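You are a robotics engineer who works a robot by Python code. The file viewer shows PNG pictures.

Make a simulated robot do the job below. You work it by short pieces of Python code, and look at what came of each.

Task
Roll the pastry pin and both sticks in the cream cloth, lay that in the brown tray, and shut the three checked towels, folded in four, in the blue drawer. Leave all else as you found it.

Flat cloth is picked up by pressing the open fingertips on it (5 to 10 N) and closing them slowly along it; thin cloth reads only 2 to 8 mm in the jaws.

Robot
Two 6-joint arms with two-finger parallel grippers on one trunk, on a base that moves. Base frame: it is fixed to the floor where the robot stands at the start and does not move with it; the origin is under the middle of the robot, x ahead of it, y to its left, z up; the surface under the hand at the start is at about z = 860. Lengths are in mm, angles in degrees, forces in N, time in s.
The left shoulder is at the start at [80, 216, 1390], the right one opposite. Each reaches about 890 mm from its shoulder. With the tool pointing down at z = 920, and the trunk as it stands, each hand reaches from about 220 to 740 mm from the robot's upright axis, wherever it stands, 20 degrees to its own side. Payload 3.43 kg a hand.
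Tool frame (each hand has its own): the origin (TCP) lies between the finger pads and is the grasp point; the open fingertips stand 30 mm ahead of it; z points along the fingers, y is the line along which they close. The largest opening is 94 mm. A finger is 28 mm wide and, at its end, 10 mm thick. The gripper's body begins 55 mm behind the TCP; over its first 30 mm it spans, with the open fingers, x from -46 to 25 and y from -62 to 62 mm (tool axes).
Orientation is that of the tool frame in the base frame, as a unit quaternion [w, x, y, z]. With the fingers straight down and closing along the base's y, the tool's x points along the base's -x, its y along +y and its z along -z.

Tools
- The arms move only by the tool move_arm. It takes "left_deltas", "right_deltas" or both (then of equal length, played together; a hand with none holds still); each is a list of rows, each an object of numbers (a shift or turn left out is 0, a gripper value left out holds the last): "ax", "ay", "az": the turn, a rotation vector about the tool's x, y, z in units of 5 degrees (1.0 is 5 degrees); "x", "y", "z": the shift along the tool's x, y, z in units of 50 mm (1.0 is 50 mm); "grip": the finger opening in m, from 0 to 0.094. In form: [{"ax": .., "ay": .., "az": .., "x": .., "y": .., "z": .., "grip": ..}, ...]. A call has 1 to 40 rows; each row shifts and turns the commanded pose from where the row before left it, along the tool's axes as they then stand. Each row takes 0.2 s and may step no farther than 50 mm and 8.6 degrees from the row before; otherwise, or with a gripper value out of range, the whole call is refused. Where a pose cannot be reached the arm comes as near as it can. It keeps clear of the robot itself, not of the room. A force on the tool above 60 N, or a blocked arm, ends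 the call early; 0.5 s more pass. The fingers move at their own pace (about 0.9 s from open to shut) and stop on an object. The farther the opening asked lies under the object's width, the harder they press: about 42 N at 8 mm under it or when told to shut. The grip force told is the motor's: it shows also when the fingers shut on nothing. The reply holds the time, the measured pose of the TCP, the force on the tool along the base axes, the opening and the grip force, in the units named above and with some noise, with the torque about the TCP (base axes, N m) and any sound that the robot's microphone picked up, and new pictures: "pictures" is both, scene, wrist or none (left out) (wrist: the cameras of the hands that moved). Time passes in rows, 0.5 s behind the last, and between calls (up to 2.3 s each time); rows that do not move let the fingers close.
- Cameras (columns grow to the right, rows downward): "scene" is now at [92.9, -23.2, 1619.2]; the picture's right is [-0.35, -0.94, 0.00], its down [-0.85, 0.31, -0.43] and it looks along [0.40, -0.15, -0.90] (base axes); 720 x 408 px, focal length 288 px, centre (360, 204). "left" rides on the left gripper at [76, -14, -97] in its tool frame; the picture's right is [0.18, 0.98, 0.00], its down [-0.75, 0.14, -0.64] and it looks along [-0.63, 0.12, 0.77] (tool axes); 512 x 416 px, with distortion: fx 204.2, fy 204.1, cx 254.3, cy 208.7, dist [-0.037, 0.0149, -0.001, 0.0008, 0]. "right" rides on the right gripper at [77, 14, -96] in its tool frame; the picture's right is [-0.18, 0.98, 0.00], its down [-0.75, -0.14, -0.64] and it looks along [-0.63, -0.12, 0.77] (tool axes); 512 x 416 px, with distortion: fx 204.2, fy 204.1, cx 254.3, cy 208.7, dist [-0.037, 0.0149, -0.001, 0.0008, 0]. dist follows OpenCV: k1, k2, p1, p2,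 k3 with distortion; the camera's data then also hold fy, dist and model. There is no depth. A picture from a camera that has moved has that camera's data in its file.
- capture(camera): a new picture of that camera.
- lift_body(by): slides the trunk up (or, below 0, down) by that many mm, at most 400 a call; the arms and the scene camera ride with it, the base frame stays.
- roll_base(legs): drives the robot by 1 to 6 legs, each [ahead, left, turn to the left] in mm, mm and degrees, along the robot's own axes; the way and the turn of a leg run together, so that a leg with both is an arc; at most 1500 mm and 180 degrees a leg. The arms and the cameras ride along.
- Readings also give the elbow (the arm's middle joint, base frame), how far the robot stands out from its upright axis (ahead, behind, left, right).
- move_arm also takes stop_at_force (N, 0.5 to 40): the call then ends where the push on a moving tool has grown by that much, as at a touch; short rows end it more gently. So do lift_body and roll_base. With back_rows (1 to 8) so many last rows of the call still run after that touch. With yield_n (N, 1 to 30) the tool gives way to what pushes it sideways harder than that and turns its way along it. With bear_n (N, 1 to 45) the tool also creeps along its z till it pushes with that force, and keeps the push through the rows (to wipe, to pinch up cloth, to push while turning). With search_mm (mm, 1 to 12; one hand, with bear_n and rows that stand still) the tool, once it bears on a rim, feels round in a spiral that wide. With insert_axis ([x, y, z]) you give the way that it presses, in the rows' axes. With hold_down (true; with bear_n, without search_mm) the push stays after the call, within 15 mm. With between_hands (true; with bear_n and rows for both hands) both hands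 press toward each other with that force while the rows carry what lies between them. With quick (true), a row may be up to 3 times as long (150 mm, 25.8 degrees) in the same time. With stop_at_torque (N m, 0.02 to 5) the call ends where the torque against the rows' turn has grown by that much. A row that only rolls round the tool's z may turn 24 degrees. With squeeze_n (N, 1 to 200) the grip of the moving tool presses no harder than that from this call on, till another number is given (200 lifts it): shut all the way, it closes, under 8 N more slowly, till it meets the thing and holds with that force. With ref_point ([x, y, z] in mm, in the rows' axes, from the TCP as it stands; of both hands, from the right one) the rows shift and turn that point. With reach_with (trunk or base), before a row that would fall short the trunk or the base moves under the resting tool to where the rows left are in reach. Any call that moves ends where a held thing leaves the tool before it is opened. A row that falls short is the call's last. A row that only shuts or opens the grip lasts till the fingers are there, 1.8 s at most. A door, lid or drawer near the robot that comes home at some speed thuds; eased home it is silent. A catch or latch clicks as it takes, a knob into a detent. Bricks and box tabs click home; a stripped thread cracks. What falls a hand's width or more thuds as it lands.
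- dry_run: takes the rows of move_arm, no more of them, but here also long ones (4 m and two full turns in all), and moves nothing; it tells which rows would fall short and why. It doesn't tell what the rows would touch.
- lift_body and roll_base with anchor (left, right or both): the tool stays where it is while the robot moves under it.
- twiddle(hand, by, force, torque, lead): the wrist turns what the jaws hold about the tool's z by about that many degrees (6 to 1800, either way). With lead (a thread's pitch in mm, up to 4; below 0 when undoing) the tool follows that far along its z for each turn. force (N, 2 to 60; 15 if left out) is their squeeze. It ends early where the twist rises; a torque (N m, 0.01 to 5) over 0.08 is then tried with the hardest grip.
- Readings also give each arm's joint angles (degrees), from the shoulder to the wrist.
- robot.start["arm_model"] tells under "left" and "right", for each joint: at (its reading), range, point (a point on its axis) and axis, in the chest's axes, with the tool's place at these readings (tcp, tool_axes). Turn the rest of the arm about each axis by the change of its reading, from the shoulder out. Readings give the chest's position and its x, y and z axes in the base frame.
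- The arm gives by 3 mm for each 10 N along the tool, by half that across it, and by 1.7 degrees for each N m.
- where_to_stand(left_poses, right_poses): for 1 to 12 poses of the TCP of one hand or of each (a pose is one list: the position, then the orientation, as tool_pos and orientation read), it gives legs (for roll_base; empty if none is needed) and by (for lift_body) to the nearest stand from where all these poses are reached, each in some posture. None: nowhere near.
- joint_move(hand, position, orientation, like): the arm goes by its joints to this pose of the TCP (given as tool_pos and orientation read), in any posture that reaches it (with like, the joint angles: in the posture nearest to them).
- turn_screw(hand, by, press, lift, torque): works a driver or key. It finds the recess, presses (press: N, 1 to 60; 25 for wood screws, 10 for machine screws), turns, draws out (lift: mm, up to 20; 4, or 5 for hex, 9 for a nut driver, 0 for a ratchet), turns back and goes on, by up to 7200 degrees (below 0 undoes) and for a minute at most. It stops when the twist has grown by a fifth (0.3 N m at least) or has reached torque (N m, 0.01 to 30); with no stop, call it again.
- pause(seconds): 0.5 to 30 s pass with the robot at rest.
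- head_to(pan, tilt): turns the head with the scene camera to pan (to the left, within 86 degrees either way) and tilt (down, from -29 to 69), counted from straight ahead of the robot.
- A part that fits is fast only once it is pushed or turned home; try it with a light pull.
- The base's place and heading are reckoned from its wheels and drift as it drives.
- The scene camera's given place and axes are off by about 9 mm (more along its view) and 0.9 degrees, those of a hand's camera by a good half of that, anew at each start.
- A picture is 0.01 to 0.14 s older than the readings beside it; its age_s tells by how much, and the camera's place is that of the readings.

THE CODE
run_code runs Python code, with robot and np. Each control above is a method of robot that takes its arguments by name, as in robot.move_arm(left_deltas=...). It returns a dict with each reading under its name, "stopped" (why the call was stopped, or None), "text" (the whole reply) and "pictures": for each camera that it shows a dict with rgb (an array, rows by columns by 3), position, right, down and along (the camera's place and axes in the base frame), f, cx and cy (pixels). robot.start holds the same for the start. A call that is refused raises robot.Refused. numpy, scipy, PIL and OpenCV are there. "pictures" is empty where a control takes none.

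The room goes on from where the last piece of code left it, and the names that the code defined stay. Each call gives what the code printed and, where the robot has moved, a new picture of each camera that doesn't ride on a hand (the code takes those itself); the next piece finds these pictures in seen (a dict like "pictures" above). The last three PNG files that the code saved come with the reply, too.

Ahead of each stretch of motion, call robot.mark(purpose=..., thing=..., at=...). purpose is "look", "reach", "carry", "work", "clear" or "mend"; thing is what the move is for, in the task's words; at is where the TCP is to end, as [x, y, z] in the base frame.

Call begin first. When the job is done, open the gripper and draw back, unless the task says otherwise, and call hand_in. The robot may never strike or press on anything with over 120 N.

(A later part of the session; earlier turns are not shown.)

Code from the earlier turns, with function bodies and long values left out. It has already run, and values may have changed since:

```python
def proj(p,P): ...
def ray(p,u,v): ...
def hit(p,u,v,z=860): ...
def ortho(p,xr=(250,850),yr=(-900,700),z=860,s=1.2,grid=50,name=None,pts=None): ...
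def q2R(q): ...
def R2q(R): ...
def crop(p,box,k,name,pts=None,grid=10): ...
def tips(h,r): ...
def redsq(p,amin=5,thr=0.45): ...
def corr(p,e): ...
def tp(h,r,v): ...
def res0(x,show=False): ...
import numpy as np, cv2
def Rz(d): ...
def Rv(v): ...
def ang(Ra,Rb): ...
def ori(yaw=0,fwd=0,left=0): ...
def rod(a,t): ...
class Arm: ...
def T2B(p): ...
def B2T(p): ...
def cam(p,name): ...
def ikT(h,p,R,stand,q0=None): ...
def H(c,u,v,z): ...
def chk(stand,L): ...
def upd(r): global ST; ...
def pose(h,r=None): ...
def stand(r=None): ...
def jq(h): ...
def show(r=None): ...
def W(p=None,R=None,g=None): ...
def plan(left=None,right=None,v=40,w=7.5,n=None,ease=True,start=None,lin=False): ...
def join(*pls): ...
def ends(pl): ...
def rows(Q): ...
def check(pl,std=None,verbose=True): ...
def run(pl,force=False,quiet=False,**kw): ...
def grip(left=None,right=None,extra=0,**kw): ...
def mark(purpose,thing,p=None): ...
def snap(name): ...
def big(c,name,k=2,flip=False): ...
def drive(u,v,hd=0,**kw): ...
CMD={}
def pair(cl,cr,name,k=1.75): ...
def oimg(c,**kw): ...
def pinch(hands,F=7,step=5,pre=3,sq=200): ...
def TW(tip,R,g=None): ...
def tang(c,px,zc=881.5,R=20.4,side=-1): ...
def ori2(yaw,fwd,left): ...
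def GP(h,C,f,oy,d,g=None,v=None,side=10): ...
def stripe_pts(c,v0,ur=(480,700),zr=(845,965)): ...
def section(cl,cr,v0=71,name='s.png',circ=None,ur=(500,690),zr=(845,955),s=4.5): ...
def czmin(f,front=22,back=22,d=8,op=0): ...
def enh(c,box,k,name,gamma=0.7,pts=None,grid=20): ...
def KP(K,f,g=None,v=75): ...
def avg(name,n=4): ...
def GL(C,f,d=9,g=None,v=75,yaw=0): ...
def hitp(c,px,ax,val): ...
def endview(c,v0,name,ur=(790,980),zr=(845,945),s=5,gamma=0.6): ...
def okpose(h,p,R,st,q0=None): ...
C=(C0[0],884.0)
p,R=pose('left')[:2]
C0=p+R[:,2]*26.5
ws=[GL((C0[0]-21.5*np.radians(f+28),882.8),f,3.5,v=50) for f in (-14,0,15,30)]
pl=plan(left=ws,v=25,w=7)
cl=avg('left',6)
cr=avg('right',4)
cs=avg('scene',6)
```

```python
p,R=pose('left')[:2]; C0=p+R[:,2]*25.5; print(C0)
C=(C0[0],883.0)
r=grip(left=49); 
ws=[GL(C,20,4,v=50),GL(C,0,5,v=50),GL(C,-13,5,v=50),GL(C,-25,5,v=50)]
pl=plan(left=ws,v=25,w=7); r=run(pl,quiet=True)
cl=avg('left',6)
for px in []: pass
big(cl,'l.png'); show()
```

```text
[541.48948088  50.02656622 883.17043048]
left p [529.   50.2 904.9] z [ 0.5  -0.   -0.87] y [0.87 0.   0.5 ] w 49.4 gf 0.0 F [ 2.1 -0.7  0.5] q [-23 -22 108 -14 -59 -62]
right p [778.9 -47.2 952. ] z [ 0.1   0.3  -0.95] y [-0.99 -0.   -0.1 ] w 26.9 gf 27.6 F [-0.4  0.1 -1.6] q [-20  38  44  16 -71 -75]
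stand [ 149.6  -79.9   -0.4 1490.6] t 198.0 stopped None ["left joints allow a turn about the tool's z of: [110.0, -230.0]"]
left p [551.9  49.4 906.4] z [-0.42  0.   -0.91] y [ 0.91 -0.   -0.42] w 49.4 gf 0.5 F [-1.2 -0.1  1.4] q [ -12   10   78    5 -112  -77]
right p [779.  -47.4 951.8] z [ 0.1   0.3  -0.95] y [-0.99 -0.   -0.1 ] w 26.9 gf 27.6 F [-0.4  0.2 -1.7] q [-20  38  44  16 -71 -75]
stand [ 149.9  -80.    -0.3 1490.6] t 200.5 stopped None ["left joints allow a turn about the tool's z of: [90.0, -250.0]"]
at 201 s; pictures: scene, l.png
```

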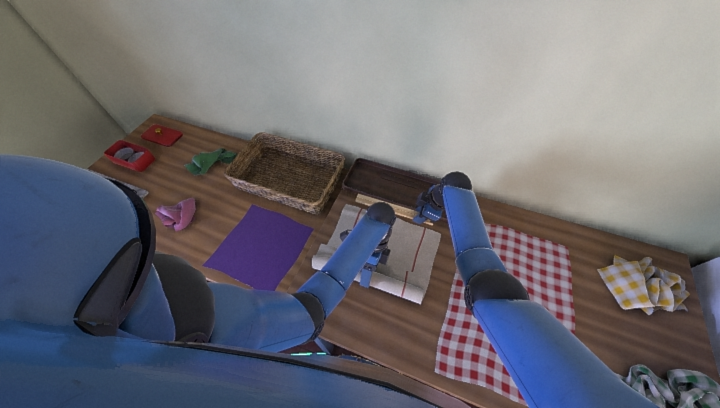

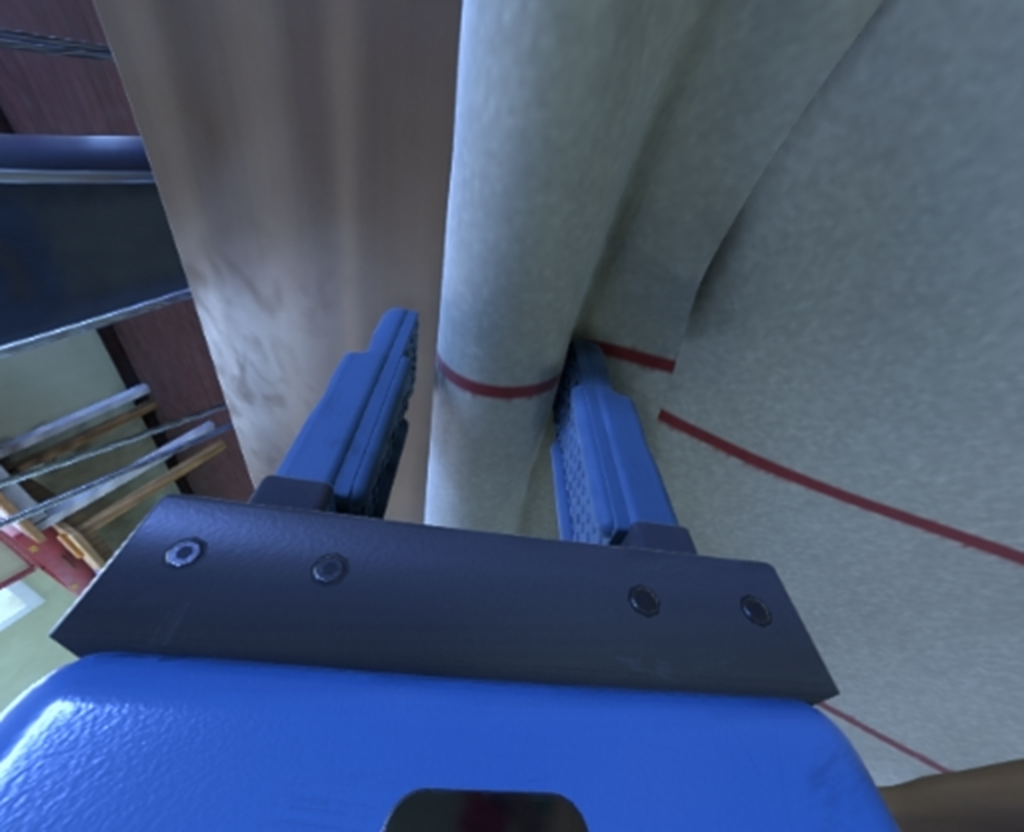

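```python
pl=plan(left=[GL((542.3,882.0),-25,5,g=46,v=50)],n=1); r=run(pl,quiet=True)
r=grip(left=0,squeeze_n=30)
p,R=pose('left')[:2]; C0=p+R[:,2]*25; print(C0); u0p=C0[0]
ws=[GL((u0p-0.375*(f+25),883),f,5,v=50) for f in (-10,8,25)]+[GL((u0p-23.5,887.5),42,5,v=50),GL((u0p-28.5,895),60,5,v=50)]
R0=ori2(90,0,18)
wr=[TW((720,-33,912),ori2(90,4,18)),TW((640,-30,888),R0),TW((598,-30,876),R0)]
mark('mend','sticks',wr[-1][0])
pl=plan(left=ws,right=wr,v=20,w=7); r=run(pl)
cl=avg('left',6); cr=avg('right',6); pair(cl,cr,'p.png')
cs=avg('scene',6)
_=ortho(cs,(450,850),(-200,280),z=875,s=2.2,grid=25,name='o.png')
```

```text
left p [553.1  50.2 904.3] z [-0.42  0.   -0.91] y [ 0.91 -0.   -0.42] w 41.5 gf 28.3 F [-1.7 -0.7  1.8] q [ -11   10   77    5 -112  -77]
right p [778.9 -47.2 952. ] z [ 0.1   0.3  -0.95] y [-0.99 -0.   -0.1 ] w 26.9 gf 27.4 F [-0.5  0.1 -1.7] q [-20  38  44  16 -71 -75]
stand [ 149.6  -79.9   -0.3 1490.6] t 204.2 stopped None ["left joints allow a turn about the tool's z of: [90.0, -250.0]"]
[542.58512366  50.1590738  881.63850858]
 check left rows 14 err 0.1@13 min [ -45.  -32.   77.  -69. -112.  -77.] max [-11.  10. 110.   5. -40.  -0.] dq 16 elbow zmin 1127 lowest 872.9
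 check right rows 14 err 0.1@1 min [-28.  10.  43.  16. -82. -75.] max [-20.  38.  79.  16. -71. -64.] dq 4 elbow zmin 1141 lowest 872.0
left p [491.8  49.8 907.3] z [ 0.86 -0.01 -0.5 ] y [0.5  0.   0.86] w 41.3 gf 27.7 F [ 2.9  0.9 -2.9] q [-45 -32 100 -69 -41   0]
right p [598.4 -39.3 904.1] z [ 0.    0.3  -0.95] y [-1.   -0.01 -0.  ] w 26.9 gf 28.0 F [ 0.4 -0.1 -1.5] q [-28  10  79  16 -81 -64]
stand [ 149.7  -79.7   -0.3 1490.6] t 207.5 stopped None ["left joints allow a turn about the tool's z of: [170.0, -170.0]", "right joints allow a turn about the tool's z of: [230.0, -100.0]"]
at 209 s; pictures: scene, p.png, o.png
```

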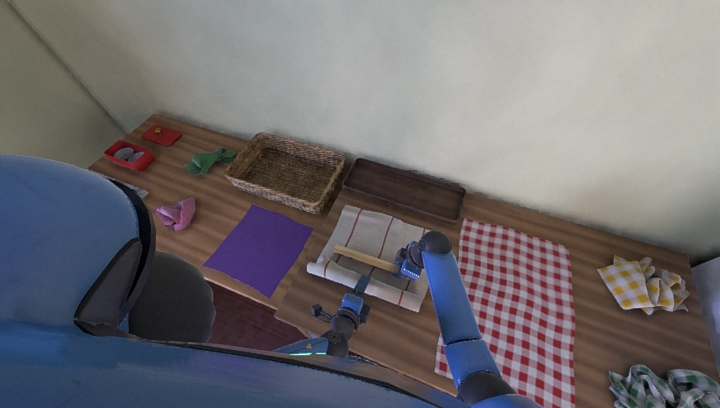

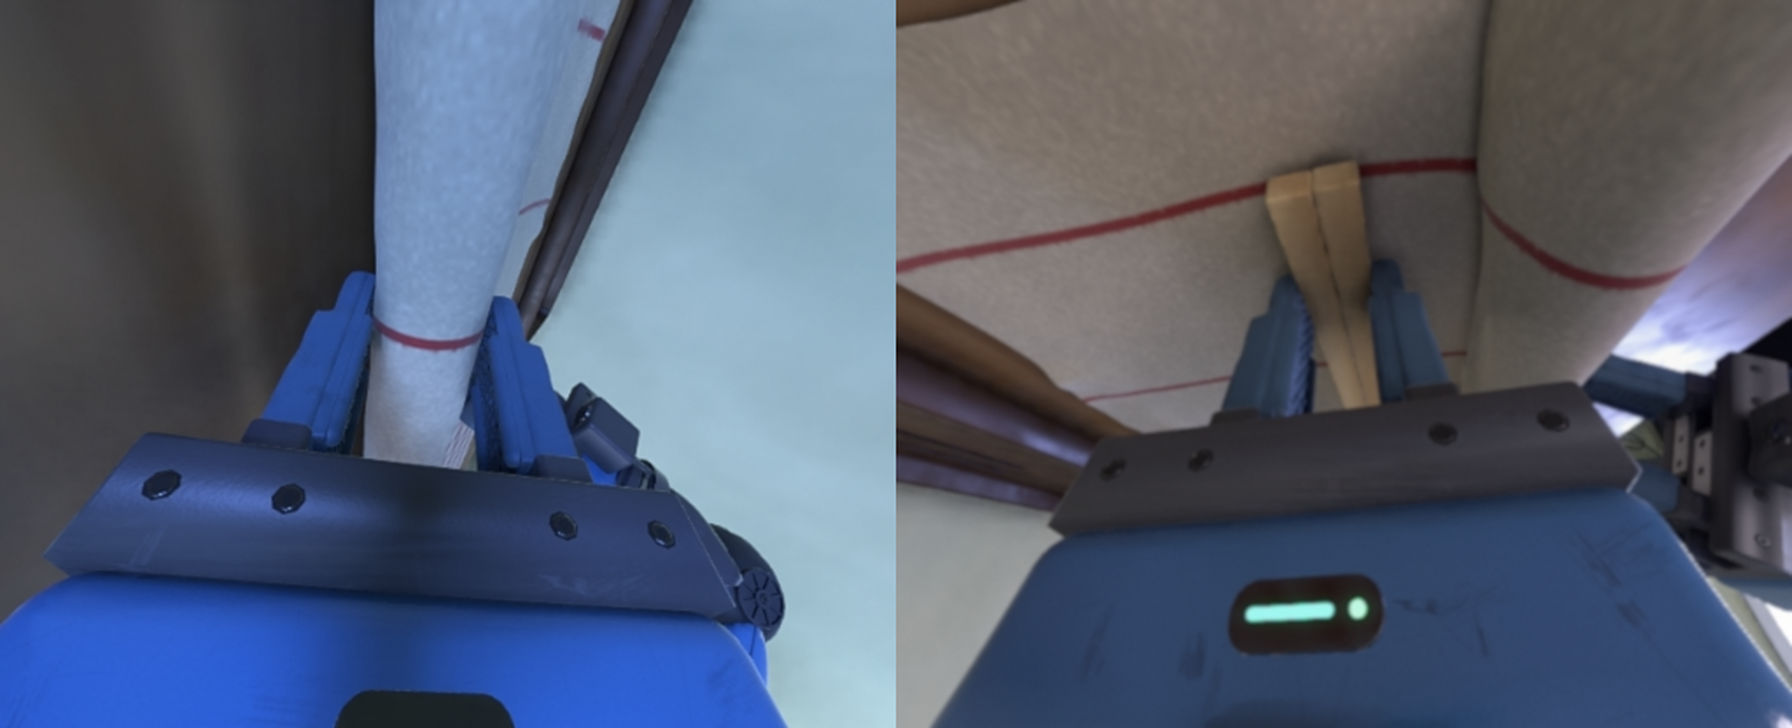

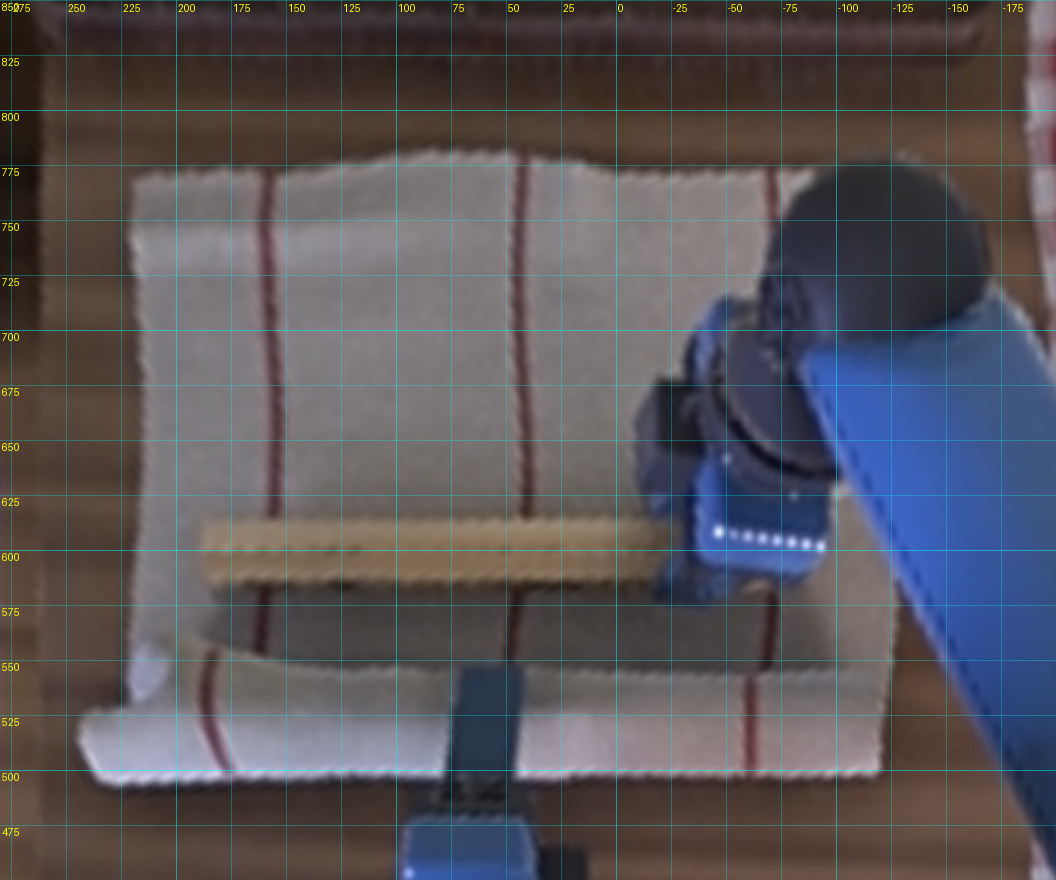

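```python
cr=avg('right',12); cs=avg('scene',12)
_=enh(cr,(270,0,512,230),4.5,'er.png',gamma=0.6)
_=enh(cs,(295,235,440,325),9,'es.png',gamma=0.6)
print(cr['position'], cs['position'])
```

```text
[ 584.5450274  -139.06963334  977.83158911] [ 249.27925121  -48.7385751  1731.681849  ]
at 211 s; pictures: er.png, es.png
```

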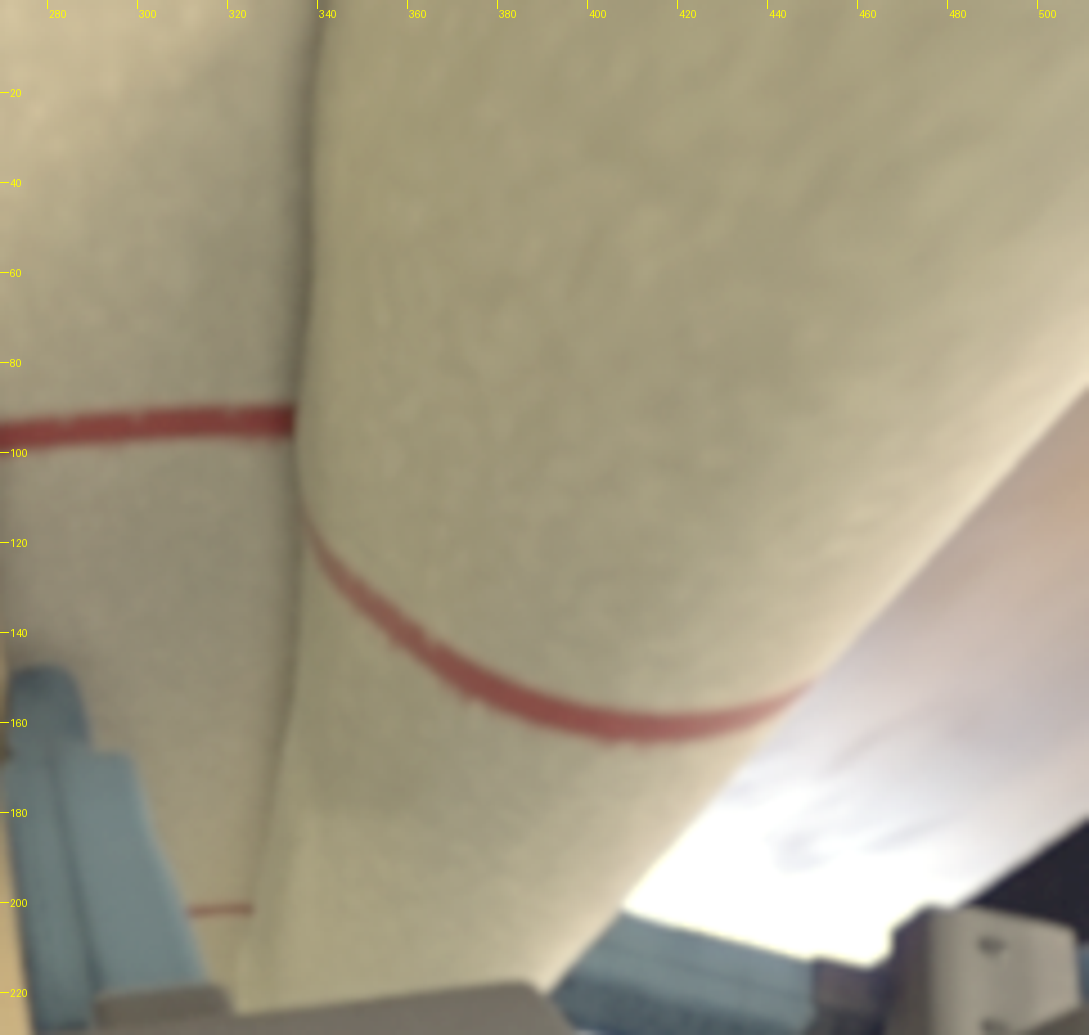

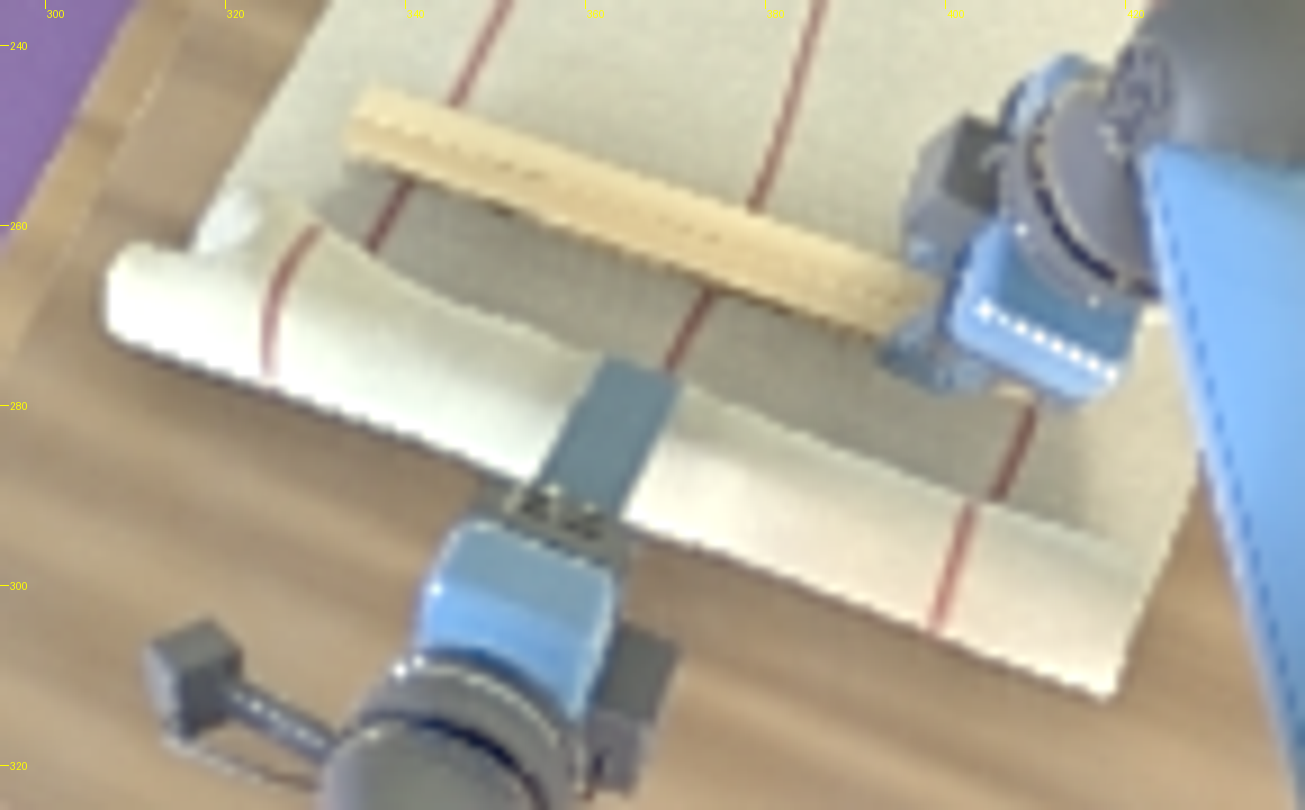

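```python
ws=[TW((575,-30,873),R0),TW((566.5,-30,870.2),R0)]
pl=plan(right=ws,v=10); r=run(pl)
pl=plan(right=[TW((568.5,-30,870.4),R0,35)],n=2,start=CMD); r=run(pl,quiet=True)
r=grip(right=35,extra=1)
cr=avg('right',4); big(cr,'r.png')
```

```text
check right rows 5 err 0.1@3 min [-30.   6.  79.  16. -81. -64.] max [-28.  10.  84.  16. -81. -62.] dq 1 elbow zmin 1134 lowest 866.2
left p [492.   50.1 907.2] z [ 0.87 -0.   -0.5 ] y [ 0.5  -0.    0.87] w 41.3 gf 27.9 F [ 2.4  0.3 -2.9] q [-45 -32 100 -69 -41   0]
right p [566.1 -39.1 898.8] z [ 0.    0.31 -0.95] y [-1.    0.01  0.  ] w 26.9 gf 27.8 F [ 0.6 -1.  -1.2] q [-30   6  84  16 -81 -61]
stand [ 149.6  -79.9   -0.3 1490.6] t 214.9 stopped None ["right joints allow a turn about the tool's z of: [230.0, -110.0]"]
left p [491.9  50.1 907.2] z [ 0.87 -0.   -0.5 ] y [ 0.5  -0.    0.87] w 41.3 gf 27.4 F [ 2.5  0.6 -2.7] q [-45 -32 100 -69 -41   0]
right p [568.3 -39.6 899.2] z [-0.    0.32 -0.95] y [-1.    0.01  0.01] w 34.8 gf 0.1 F [ 0.1 -1.3 -0.4] q [-30   6  84  16 -81 -62]
stand [ 149.4  -79.9   -0.3 1490.6] t 216.3 stopped None ["right joints allow a turn about the tool's z of: [230.0, -110.0]"]
at 216 s; pictures: scene, r.png
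```

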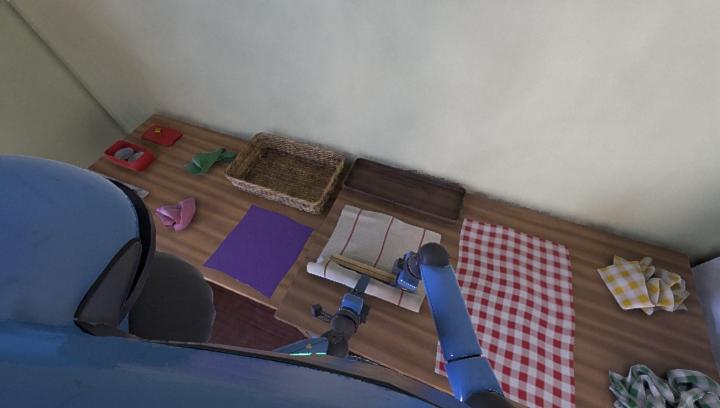

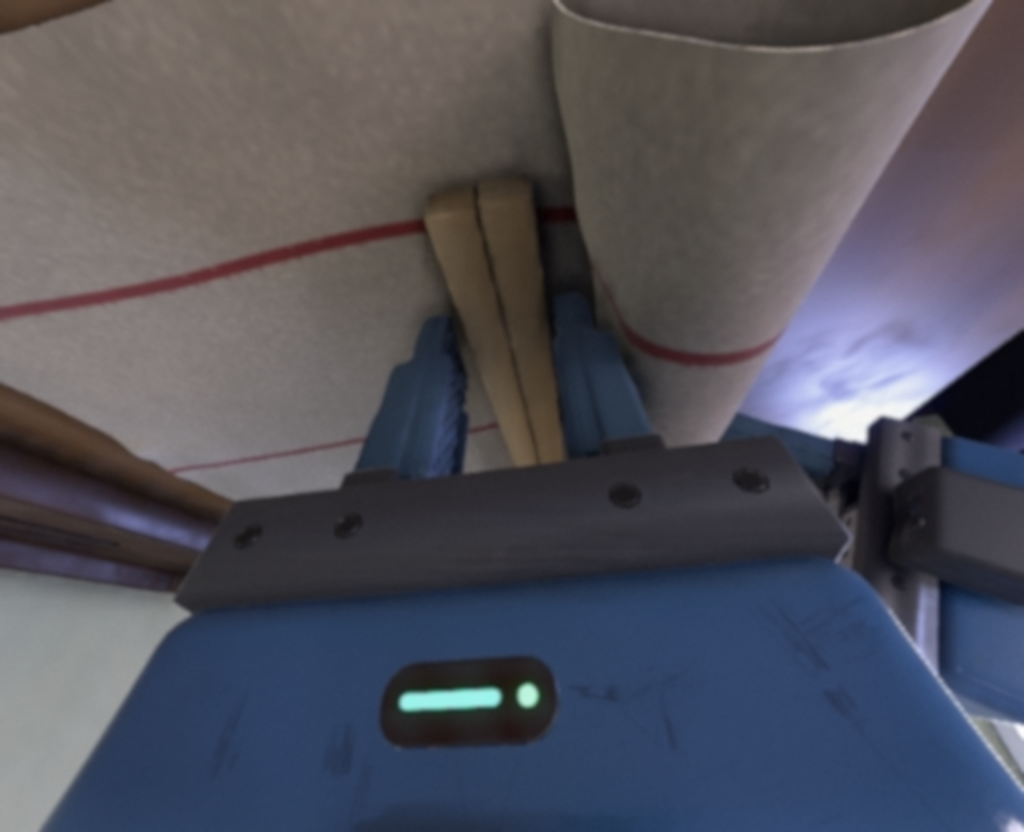

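```python
Rw=ori2(90,0,33)
ws=[TW((570,-36,895),R0,35),TW((572,-70,925),ori2(90,0,22),40),TW((572,-185,925),Rw,76)]
mark('clear','sticks',ws[-1][0])
pl=plan(right=ws,v=25); r=run(pl)
cr=avg('right',10); big(cr,'r.png')
_=endview(cr,-120,'ev.png',ur=(470,640),zr=(845,940),s=6)
cs=avg('scene',8); _=enh(cs,(295,235,440,325),9,'es.png',gamma=0.6)
```

```text
check right rows 10 err 0.2@1 min [-30.  -2.  83.  16. -96. -89.] max [  2.   6.  99.  33. -81. -61.] dq 5 elbow zmin 1127 lowest 866.5
left p [492.   50.  907.2] z [ 0.87 -0.   -0.5 ] y [ 0.5  -0.    0.87] w 41.3 gf 27.6 F [ 2.4  0.5 -2.7] q [-45 -32 100 -69 -41   0]
right p [ 572.3 -201.6  950.3] z [ 0.    0.55 -0.84] y [-1. -0. -0.] w 75.8 gf 0.0 F [-1.   2.2 -0.8] q [  2  -2  98  33 -96 -89]
stand [ 149.6  -80.    -0.3 1490.6] t 218.8 stopped None ["right joints allow a turn about the tool's z of: [260.0, -80.0]"]
at 219 s; pictures: scene, r.png, ev.png, es.png
```

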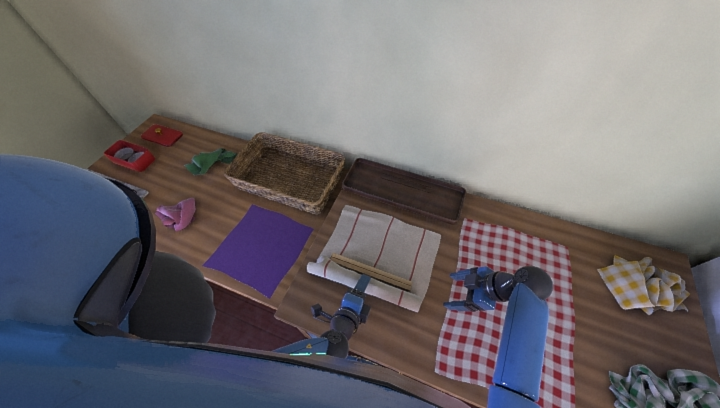

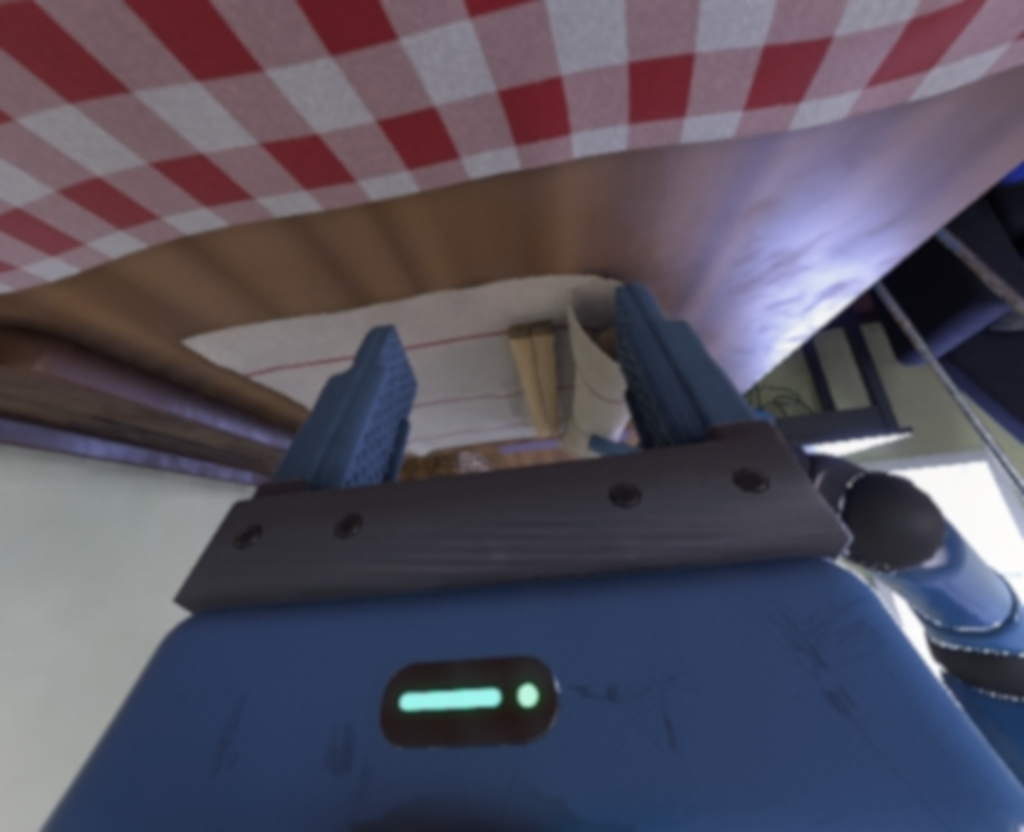

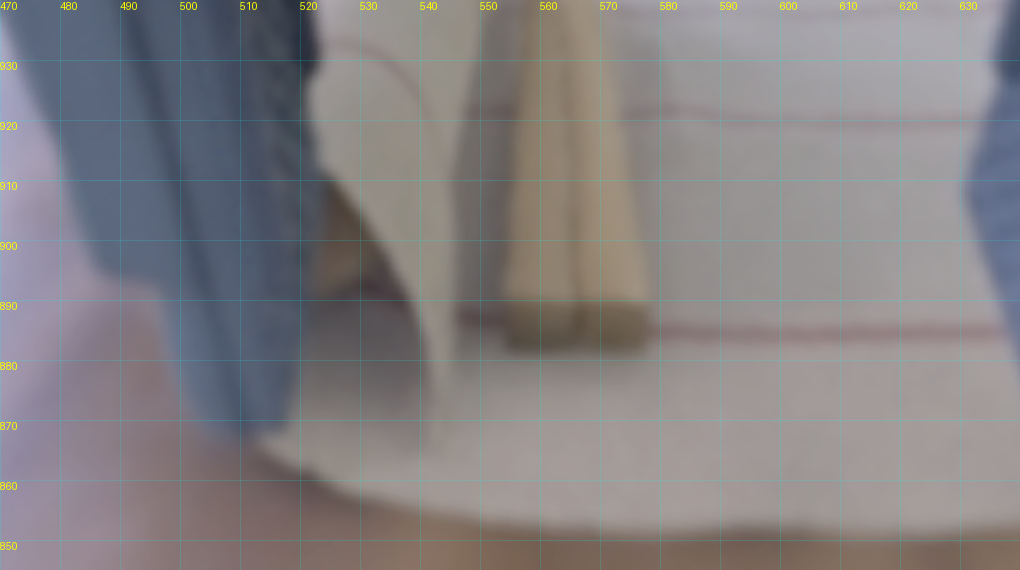

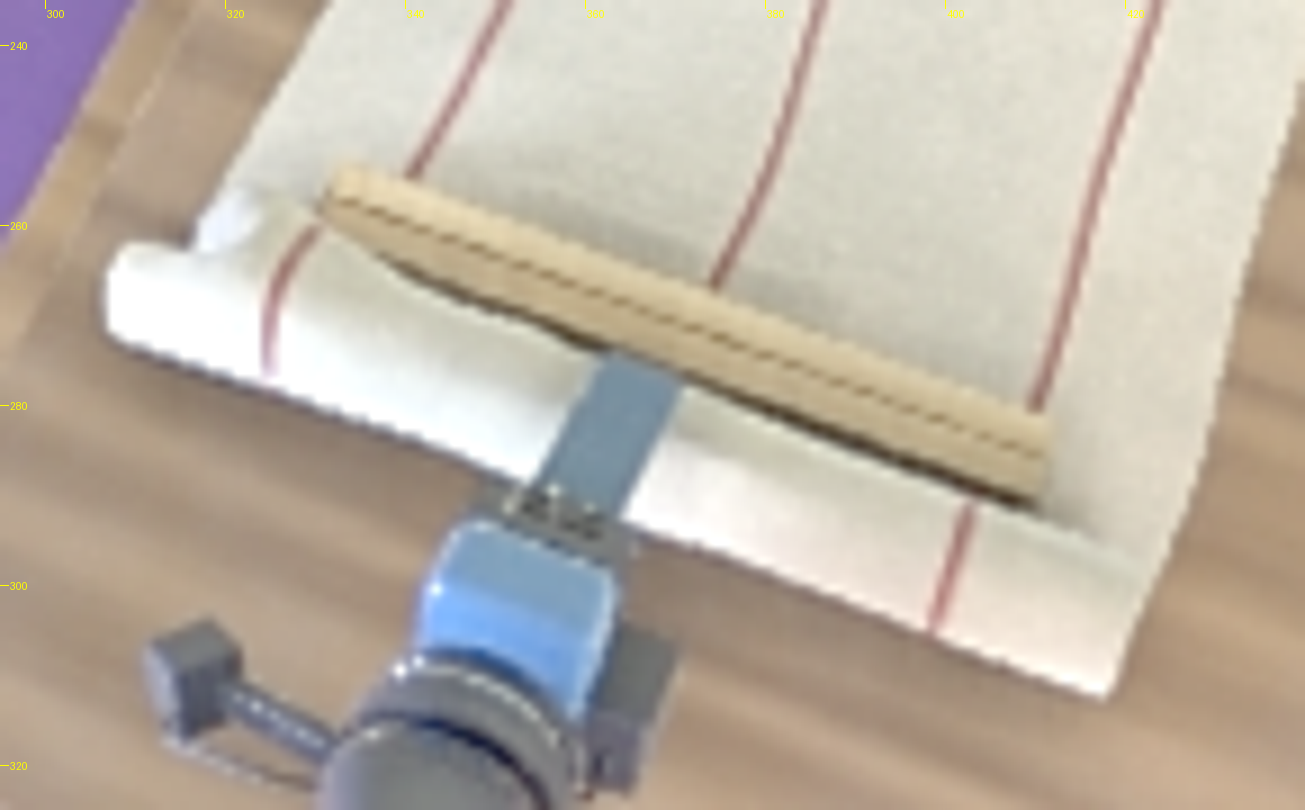

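```python
ws=[GL((520,908),60,5,v=50),GL((545,912),60,5,v=50),GL((563,911),55,5,v=50),GL((565,908),30,5,v=50),GL((558,903),10,5,v=50)]
mark('work','cream cloth',ws[-1][0])
pl=plan(left=ws,v=12,w=6); r=run(pl)
cr=avg('right',10); cl=avg('left',4); pair(cl,cr,'p.png')
_=endview(cr,-120,'ev.png',ur=(470,640),zr=(845,940),s=6)
```

```text
check left rows 14 err 0.1@8 min [-45. -32. 100. -69. -87. -74.] max [-16.  -9. 110.  -3. -34.  -0.] dq 13 elbow zmin 1127 lowest 881.0
left p [553.6  50.7 928. ] z [ 0.17 -0.   -0.98] y [0.98 0.   0.17] w 41.3 gf 27.6 F [-0.4 -0.4 -0.9] q [-16  -9 106  -3 -88 -74]
right p [ 572.3 -201.2  950.4] z [ 0.    0.54 -0.84] y [-1. -0. -0.] w 75.8 gf 0.0 F [-1.   2.4 -0.8] q [  2  -2  98  33 -96 -89]
stand [ 149.4  -79.9   -0.3 1490.6] t 222.0 stopped None ["left joints allow a turn about the tool's z of: [90.0, -240.0]"]
at 222 s; pictures: scene, p.png, ev.png
```

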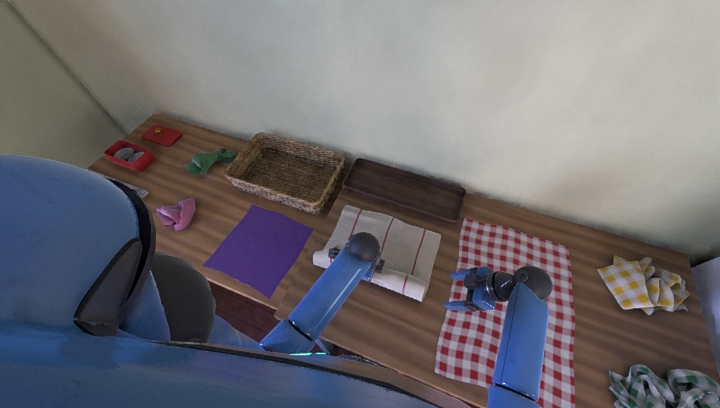

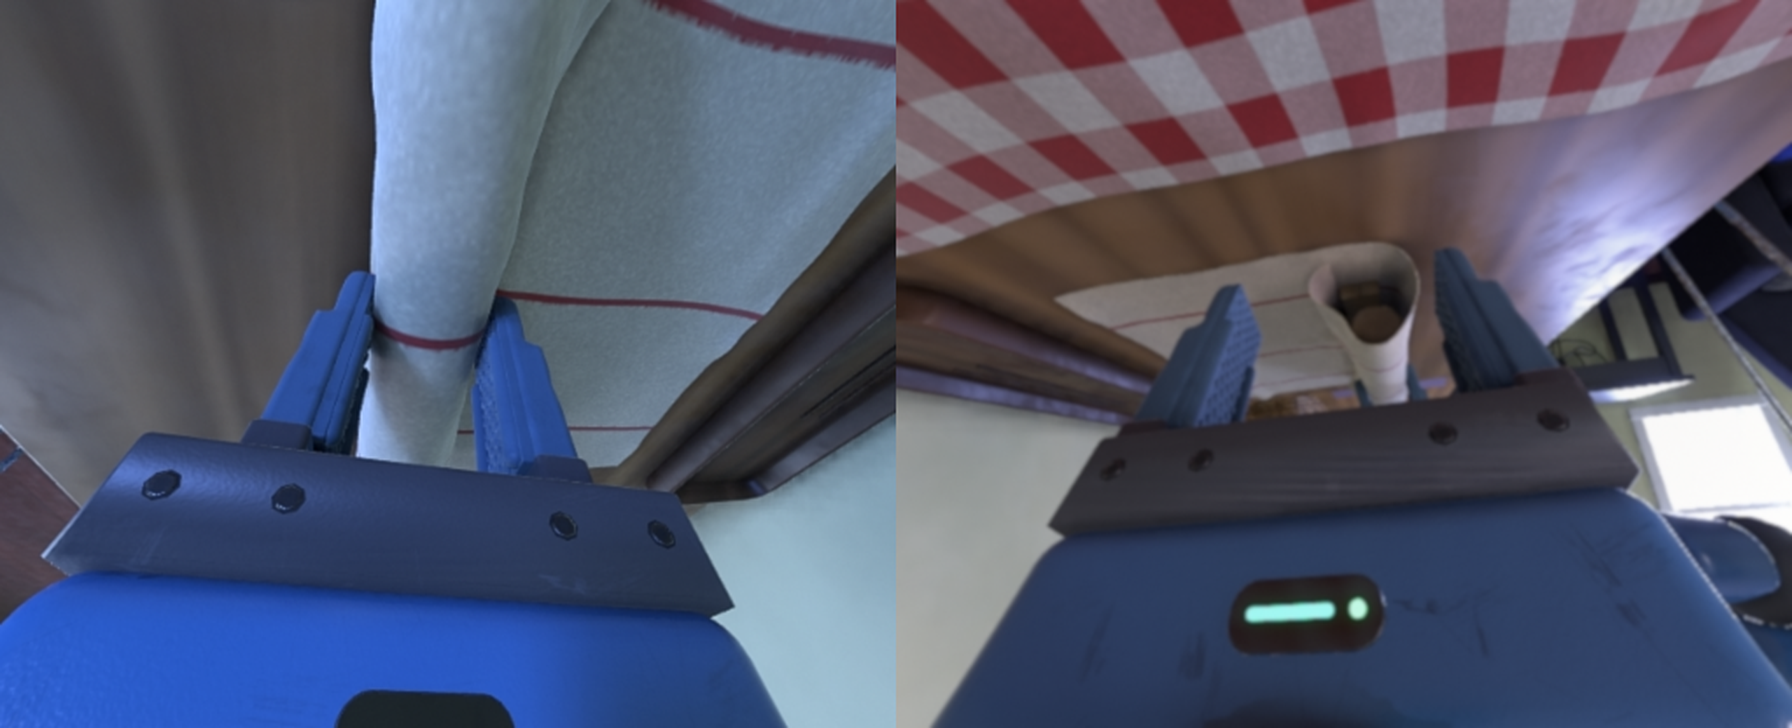

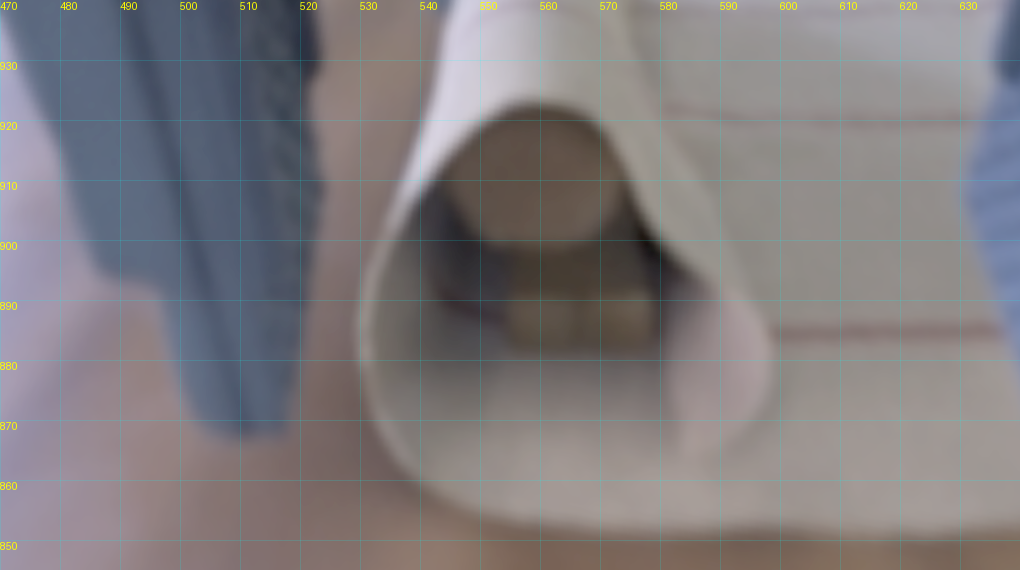

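```python
ws=[GL((546,900),9,5,v=50),GL((537,894.5),8,5,v=50),GL((532,888),8,5,v=50),GL((530.5,882.3),8,5,v=50)]
mark('work','cream cloth',ws[-1][0])
pl=plan(left=ws,v=7,w=6); r=run(pl)
cr=avg('right',10); cl=avg('left',4); pair(cl,cr,'p.png')
_=endview(cr,-120,'ev.png',ur=(470,640),zr=(845,940),s=6)
cs=avg('scene',8); _=enh(cs,(295,235,440,325),9,'es.png',gamma=0.6)
```

```text
check left rows 7 err 0.1@5 min [-17. -12. 105.  -3. -88. -74.] max [-16.  -9. 107.  -2. -86. -72.] dq 1 elbow zmin 1127 lowest 876.0
left p [526.9  49.6 907. ] z [ 0.14  0.   -0.99] y [ 0.99 -0.    0.14] w 41.3 gf 28.3 F [ 0.8 -0.9 -1.5] q [-17 -12 105  -2 -86 -72]
right p [ 572.3 -201.3  950.4] z [ 0.    0.54 -0.84] y [-1. -0. -0.] w 75.8 gf 0.1 F [-1.1  2.2 -0.9] q [  2  -2  98  33 -96 -89]
stand [ 149.4  -80.    -0.3 1490.6] t 223.7 stopped None ["left joints allow a turn about the tool's z of: [100.0, -240.0]"]
at 224 s; pictures: scene, p.png, ev.png, es.png
```

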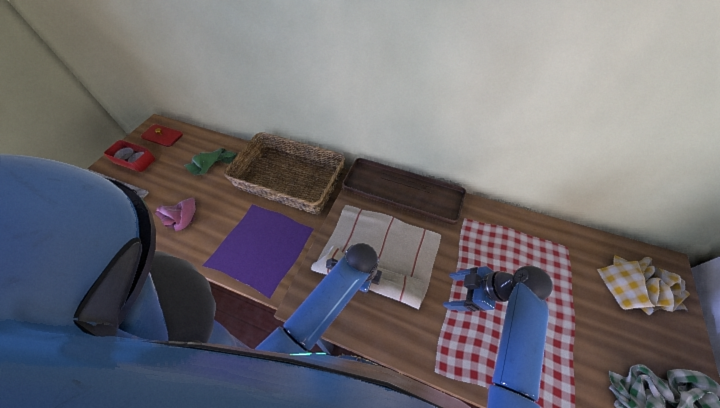

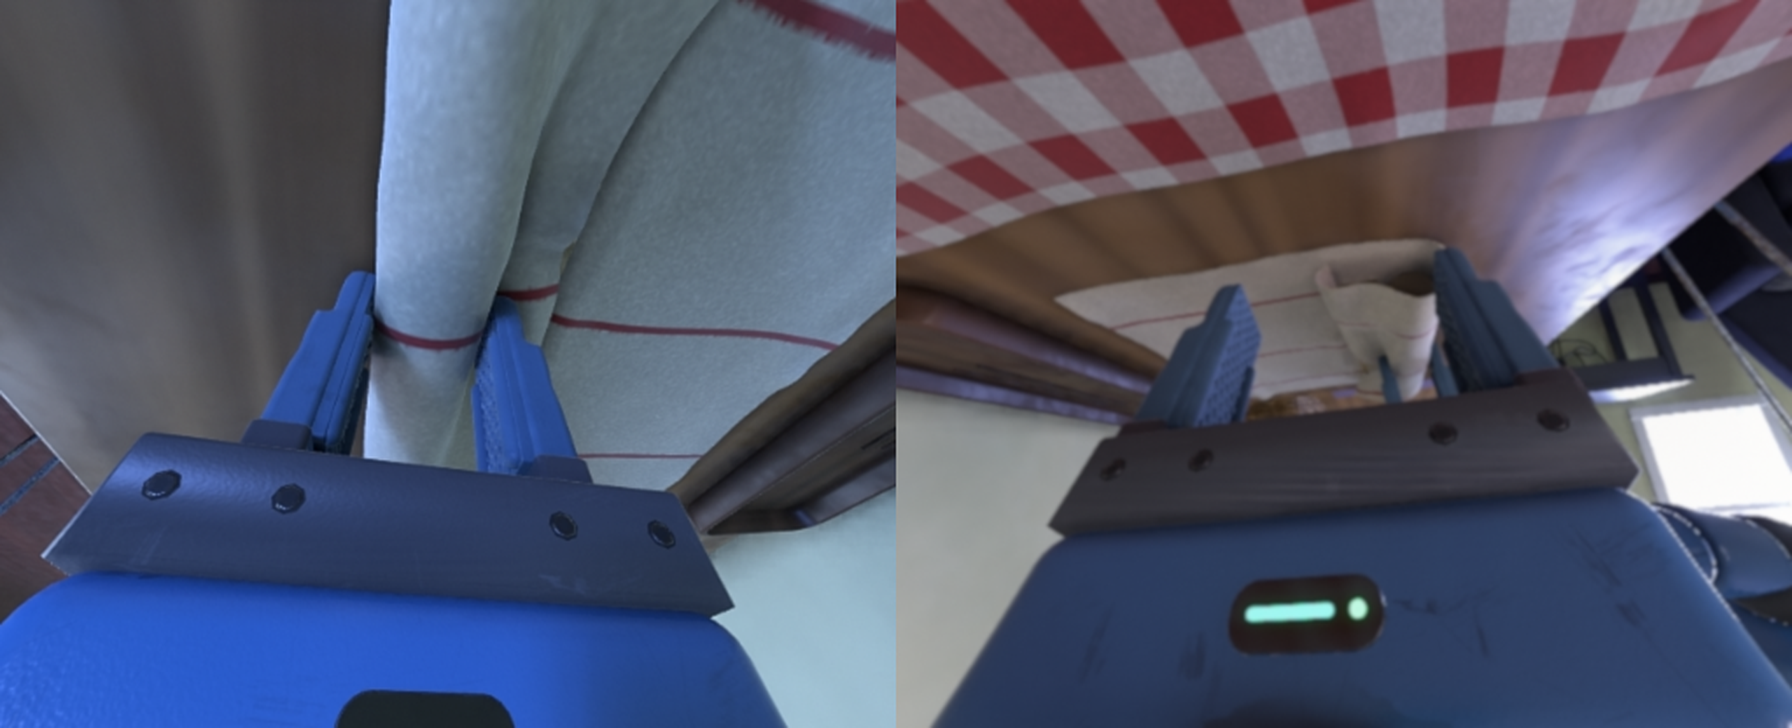

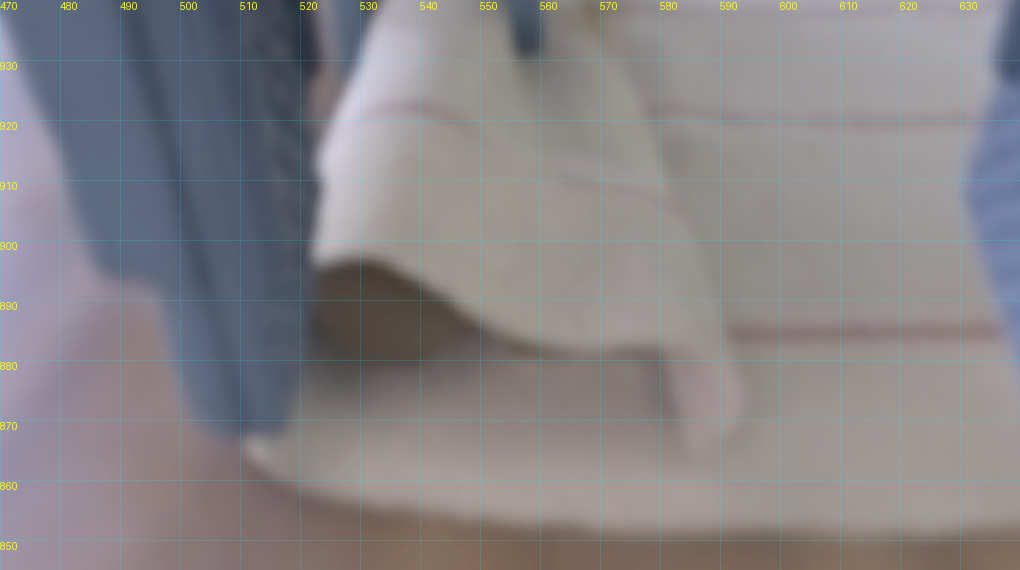

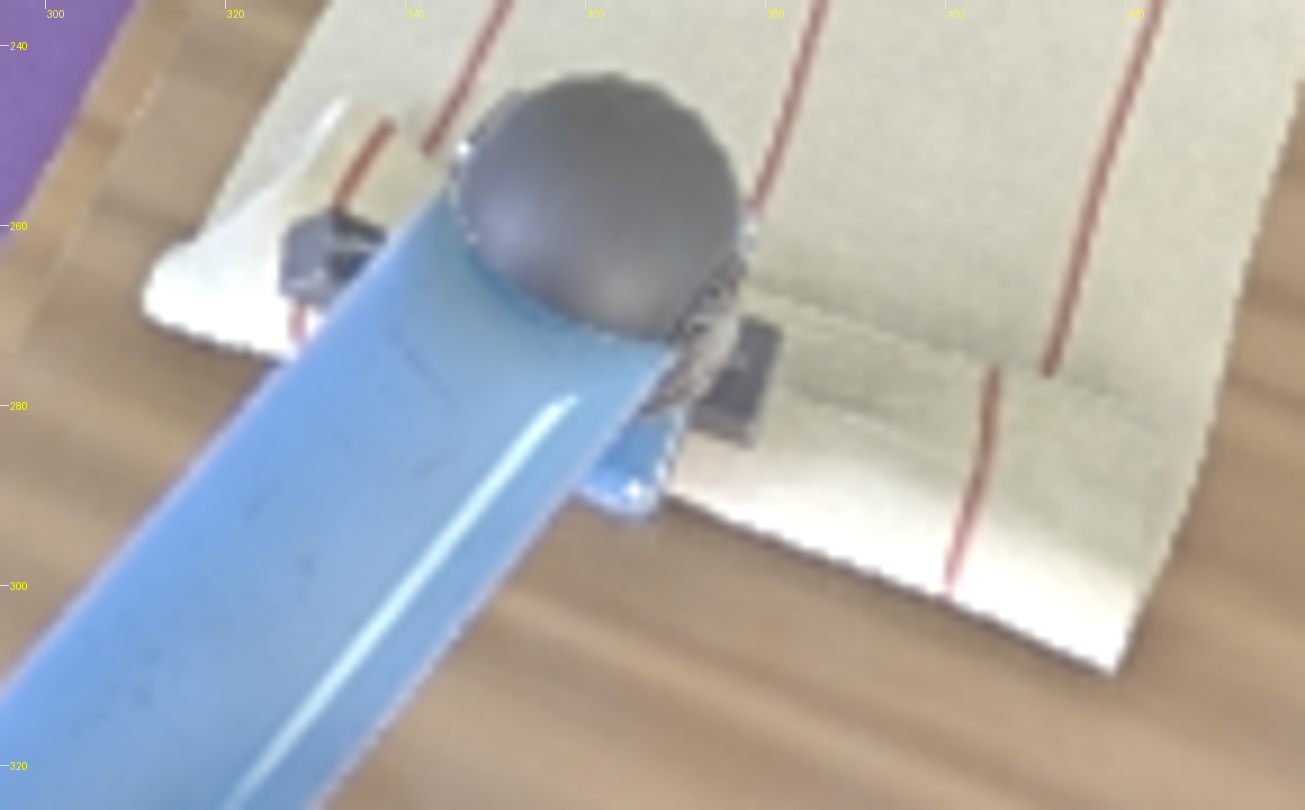

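```python
mark('clear','pastry pin',GL((531,925),8,5,v=50)[0])
r=grip(left=52,extra=2)
cr=avg('right',10); cl=avg('left',4); pair(cl,cr,'p.png')
_=endview(cr,-120,'ev.png',ur=(470,640),zr=(845,940),s=6)
st=stand()
def leanrange(h,tip,yaw,st,side=0,q0=None,fs=range(-30,61,3)):
    ok=[]
    for f in fs:
        R=ori2(yaw,f,side)
        if okpose(h,np.array(tip,float)-R[:,2]*30,R,st,q0): ok.append(f)
    return (ok[0],ok[-1]) if ok else None
for tip in [(768,861),(740,960),(660,1025),(580,1040),(500,1010),(450,940),(440,872)]:
    print(tip, leanrange('left',(tip[0],180,tip[1]),-90,st,q0=np.array([0,10,80,0,-85,-85.])), leanrange('right',(tip[0],-85,tip[1]),90,st,q0=np.array([-20,10,80,0,-85,-70.])))
```

```text
left p [527.1  49.6 906.9] z [ 0.14  0.   -0.99] y [ 0.99 -0.    0.14] w 52.3 gf 0.0 F [ 1.1 -1.  -0.3] q [-17 -12 105  -2 -86 -72]
right p [ 572.2 -201.3  950.4] z [ 0.    0.54 -0.84] y [-1. -0. -0.] w 75.8 gf 0.0 F [-1.1  2.2 -0.8] q [  2  -2  98  33 -96 -89]
stand [ 149.3  -80.1   -0.3 1490.6] t 224.9 stopped None ["left joints allow a turn about the tool's z of: [100.0, -240.0]"]
(768, 861) (-3, 60) (6, 60)
(740, 960) (-24, 60) (-15, 60)
(660, 1025) (3, 60) (-3, 60)
(580, 1040) (9, 60) (9, 60)
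(500, 1010) (3, 60) (6, 60)
(450, 940) (-9, 51) (-12, 60)
(440, 872) (-27, 45) (-30, 60)
at 225 s; pictures: scene, p.png, ev.png
```

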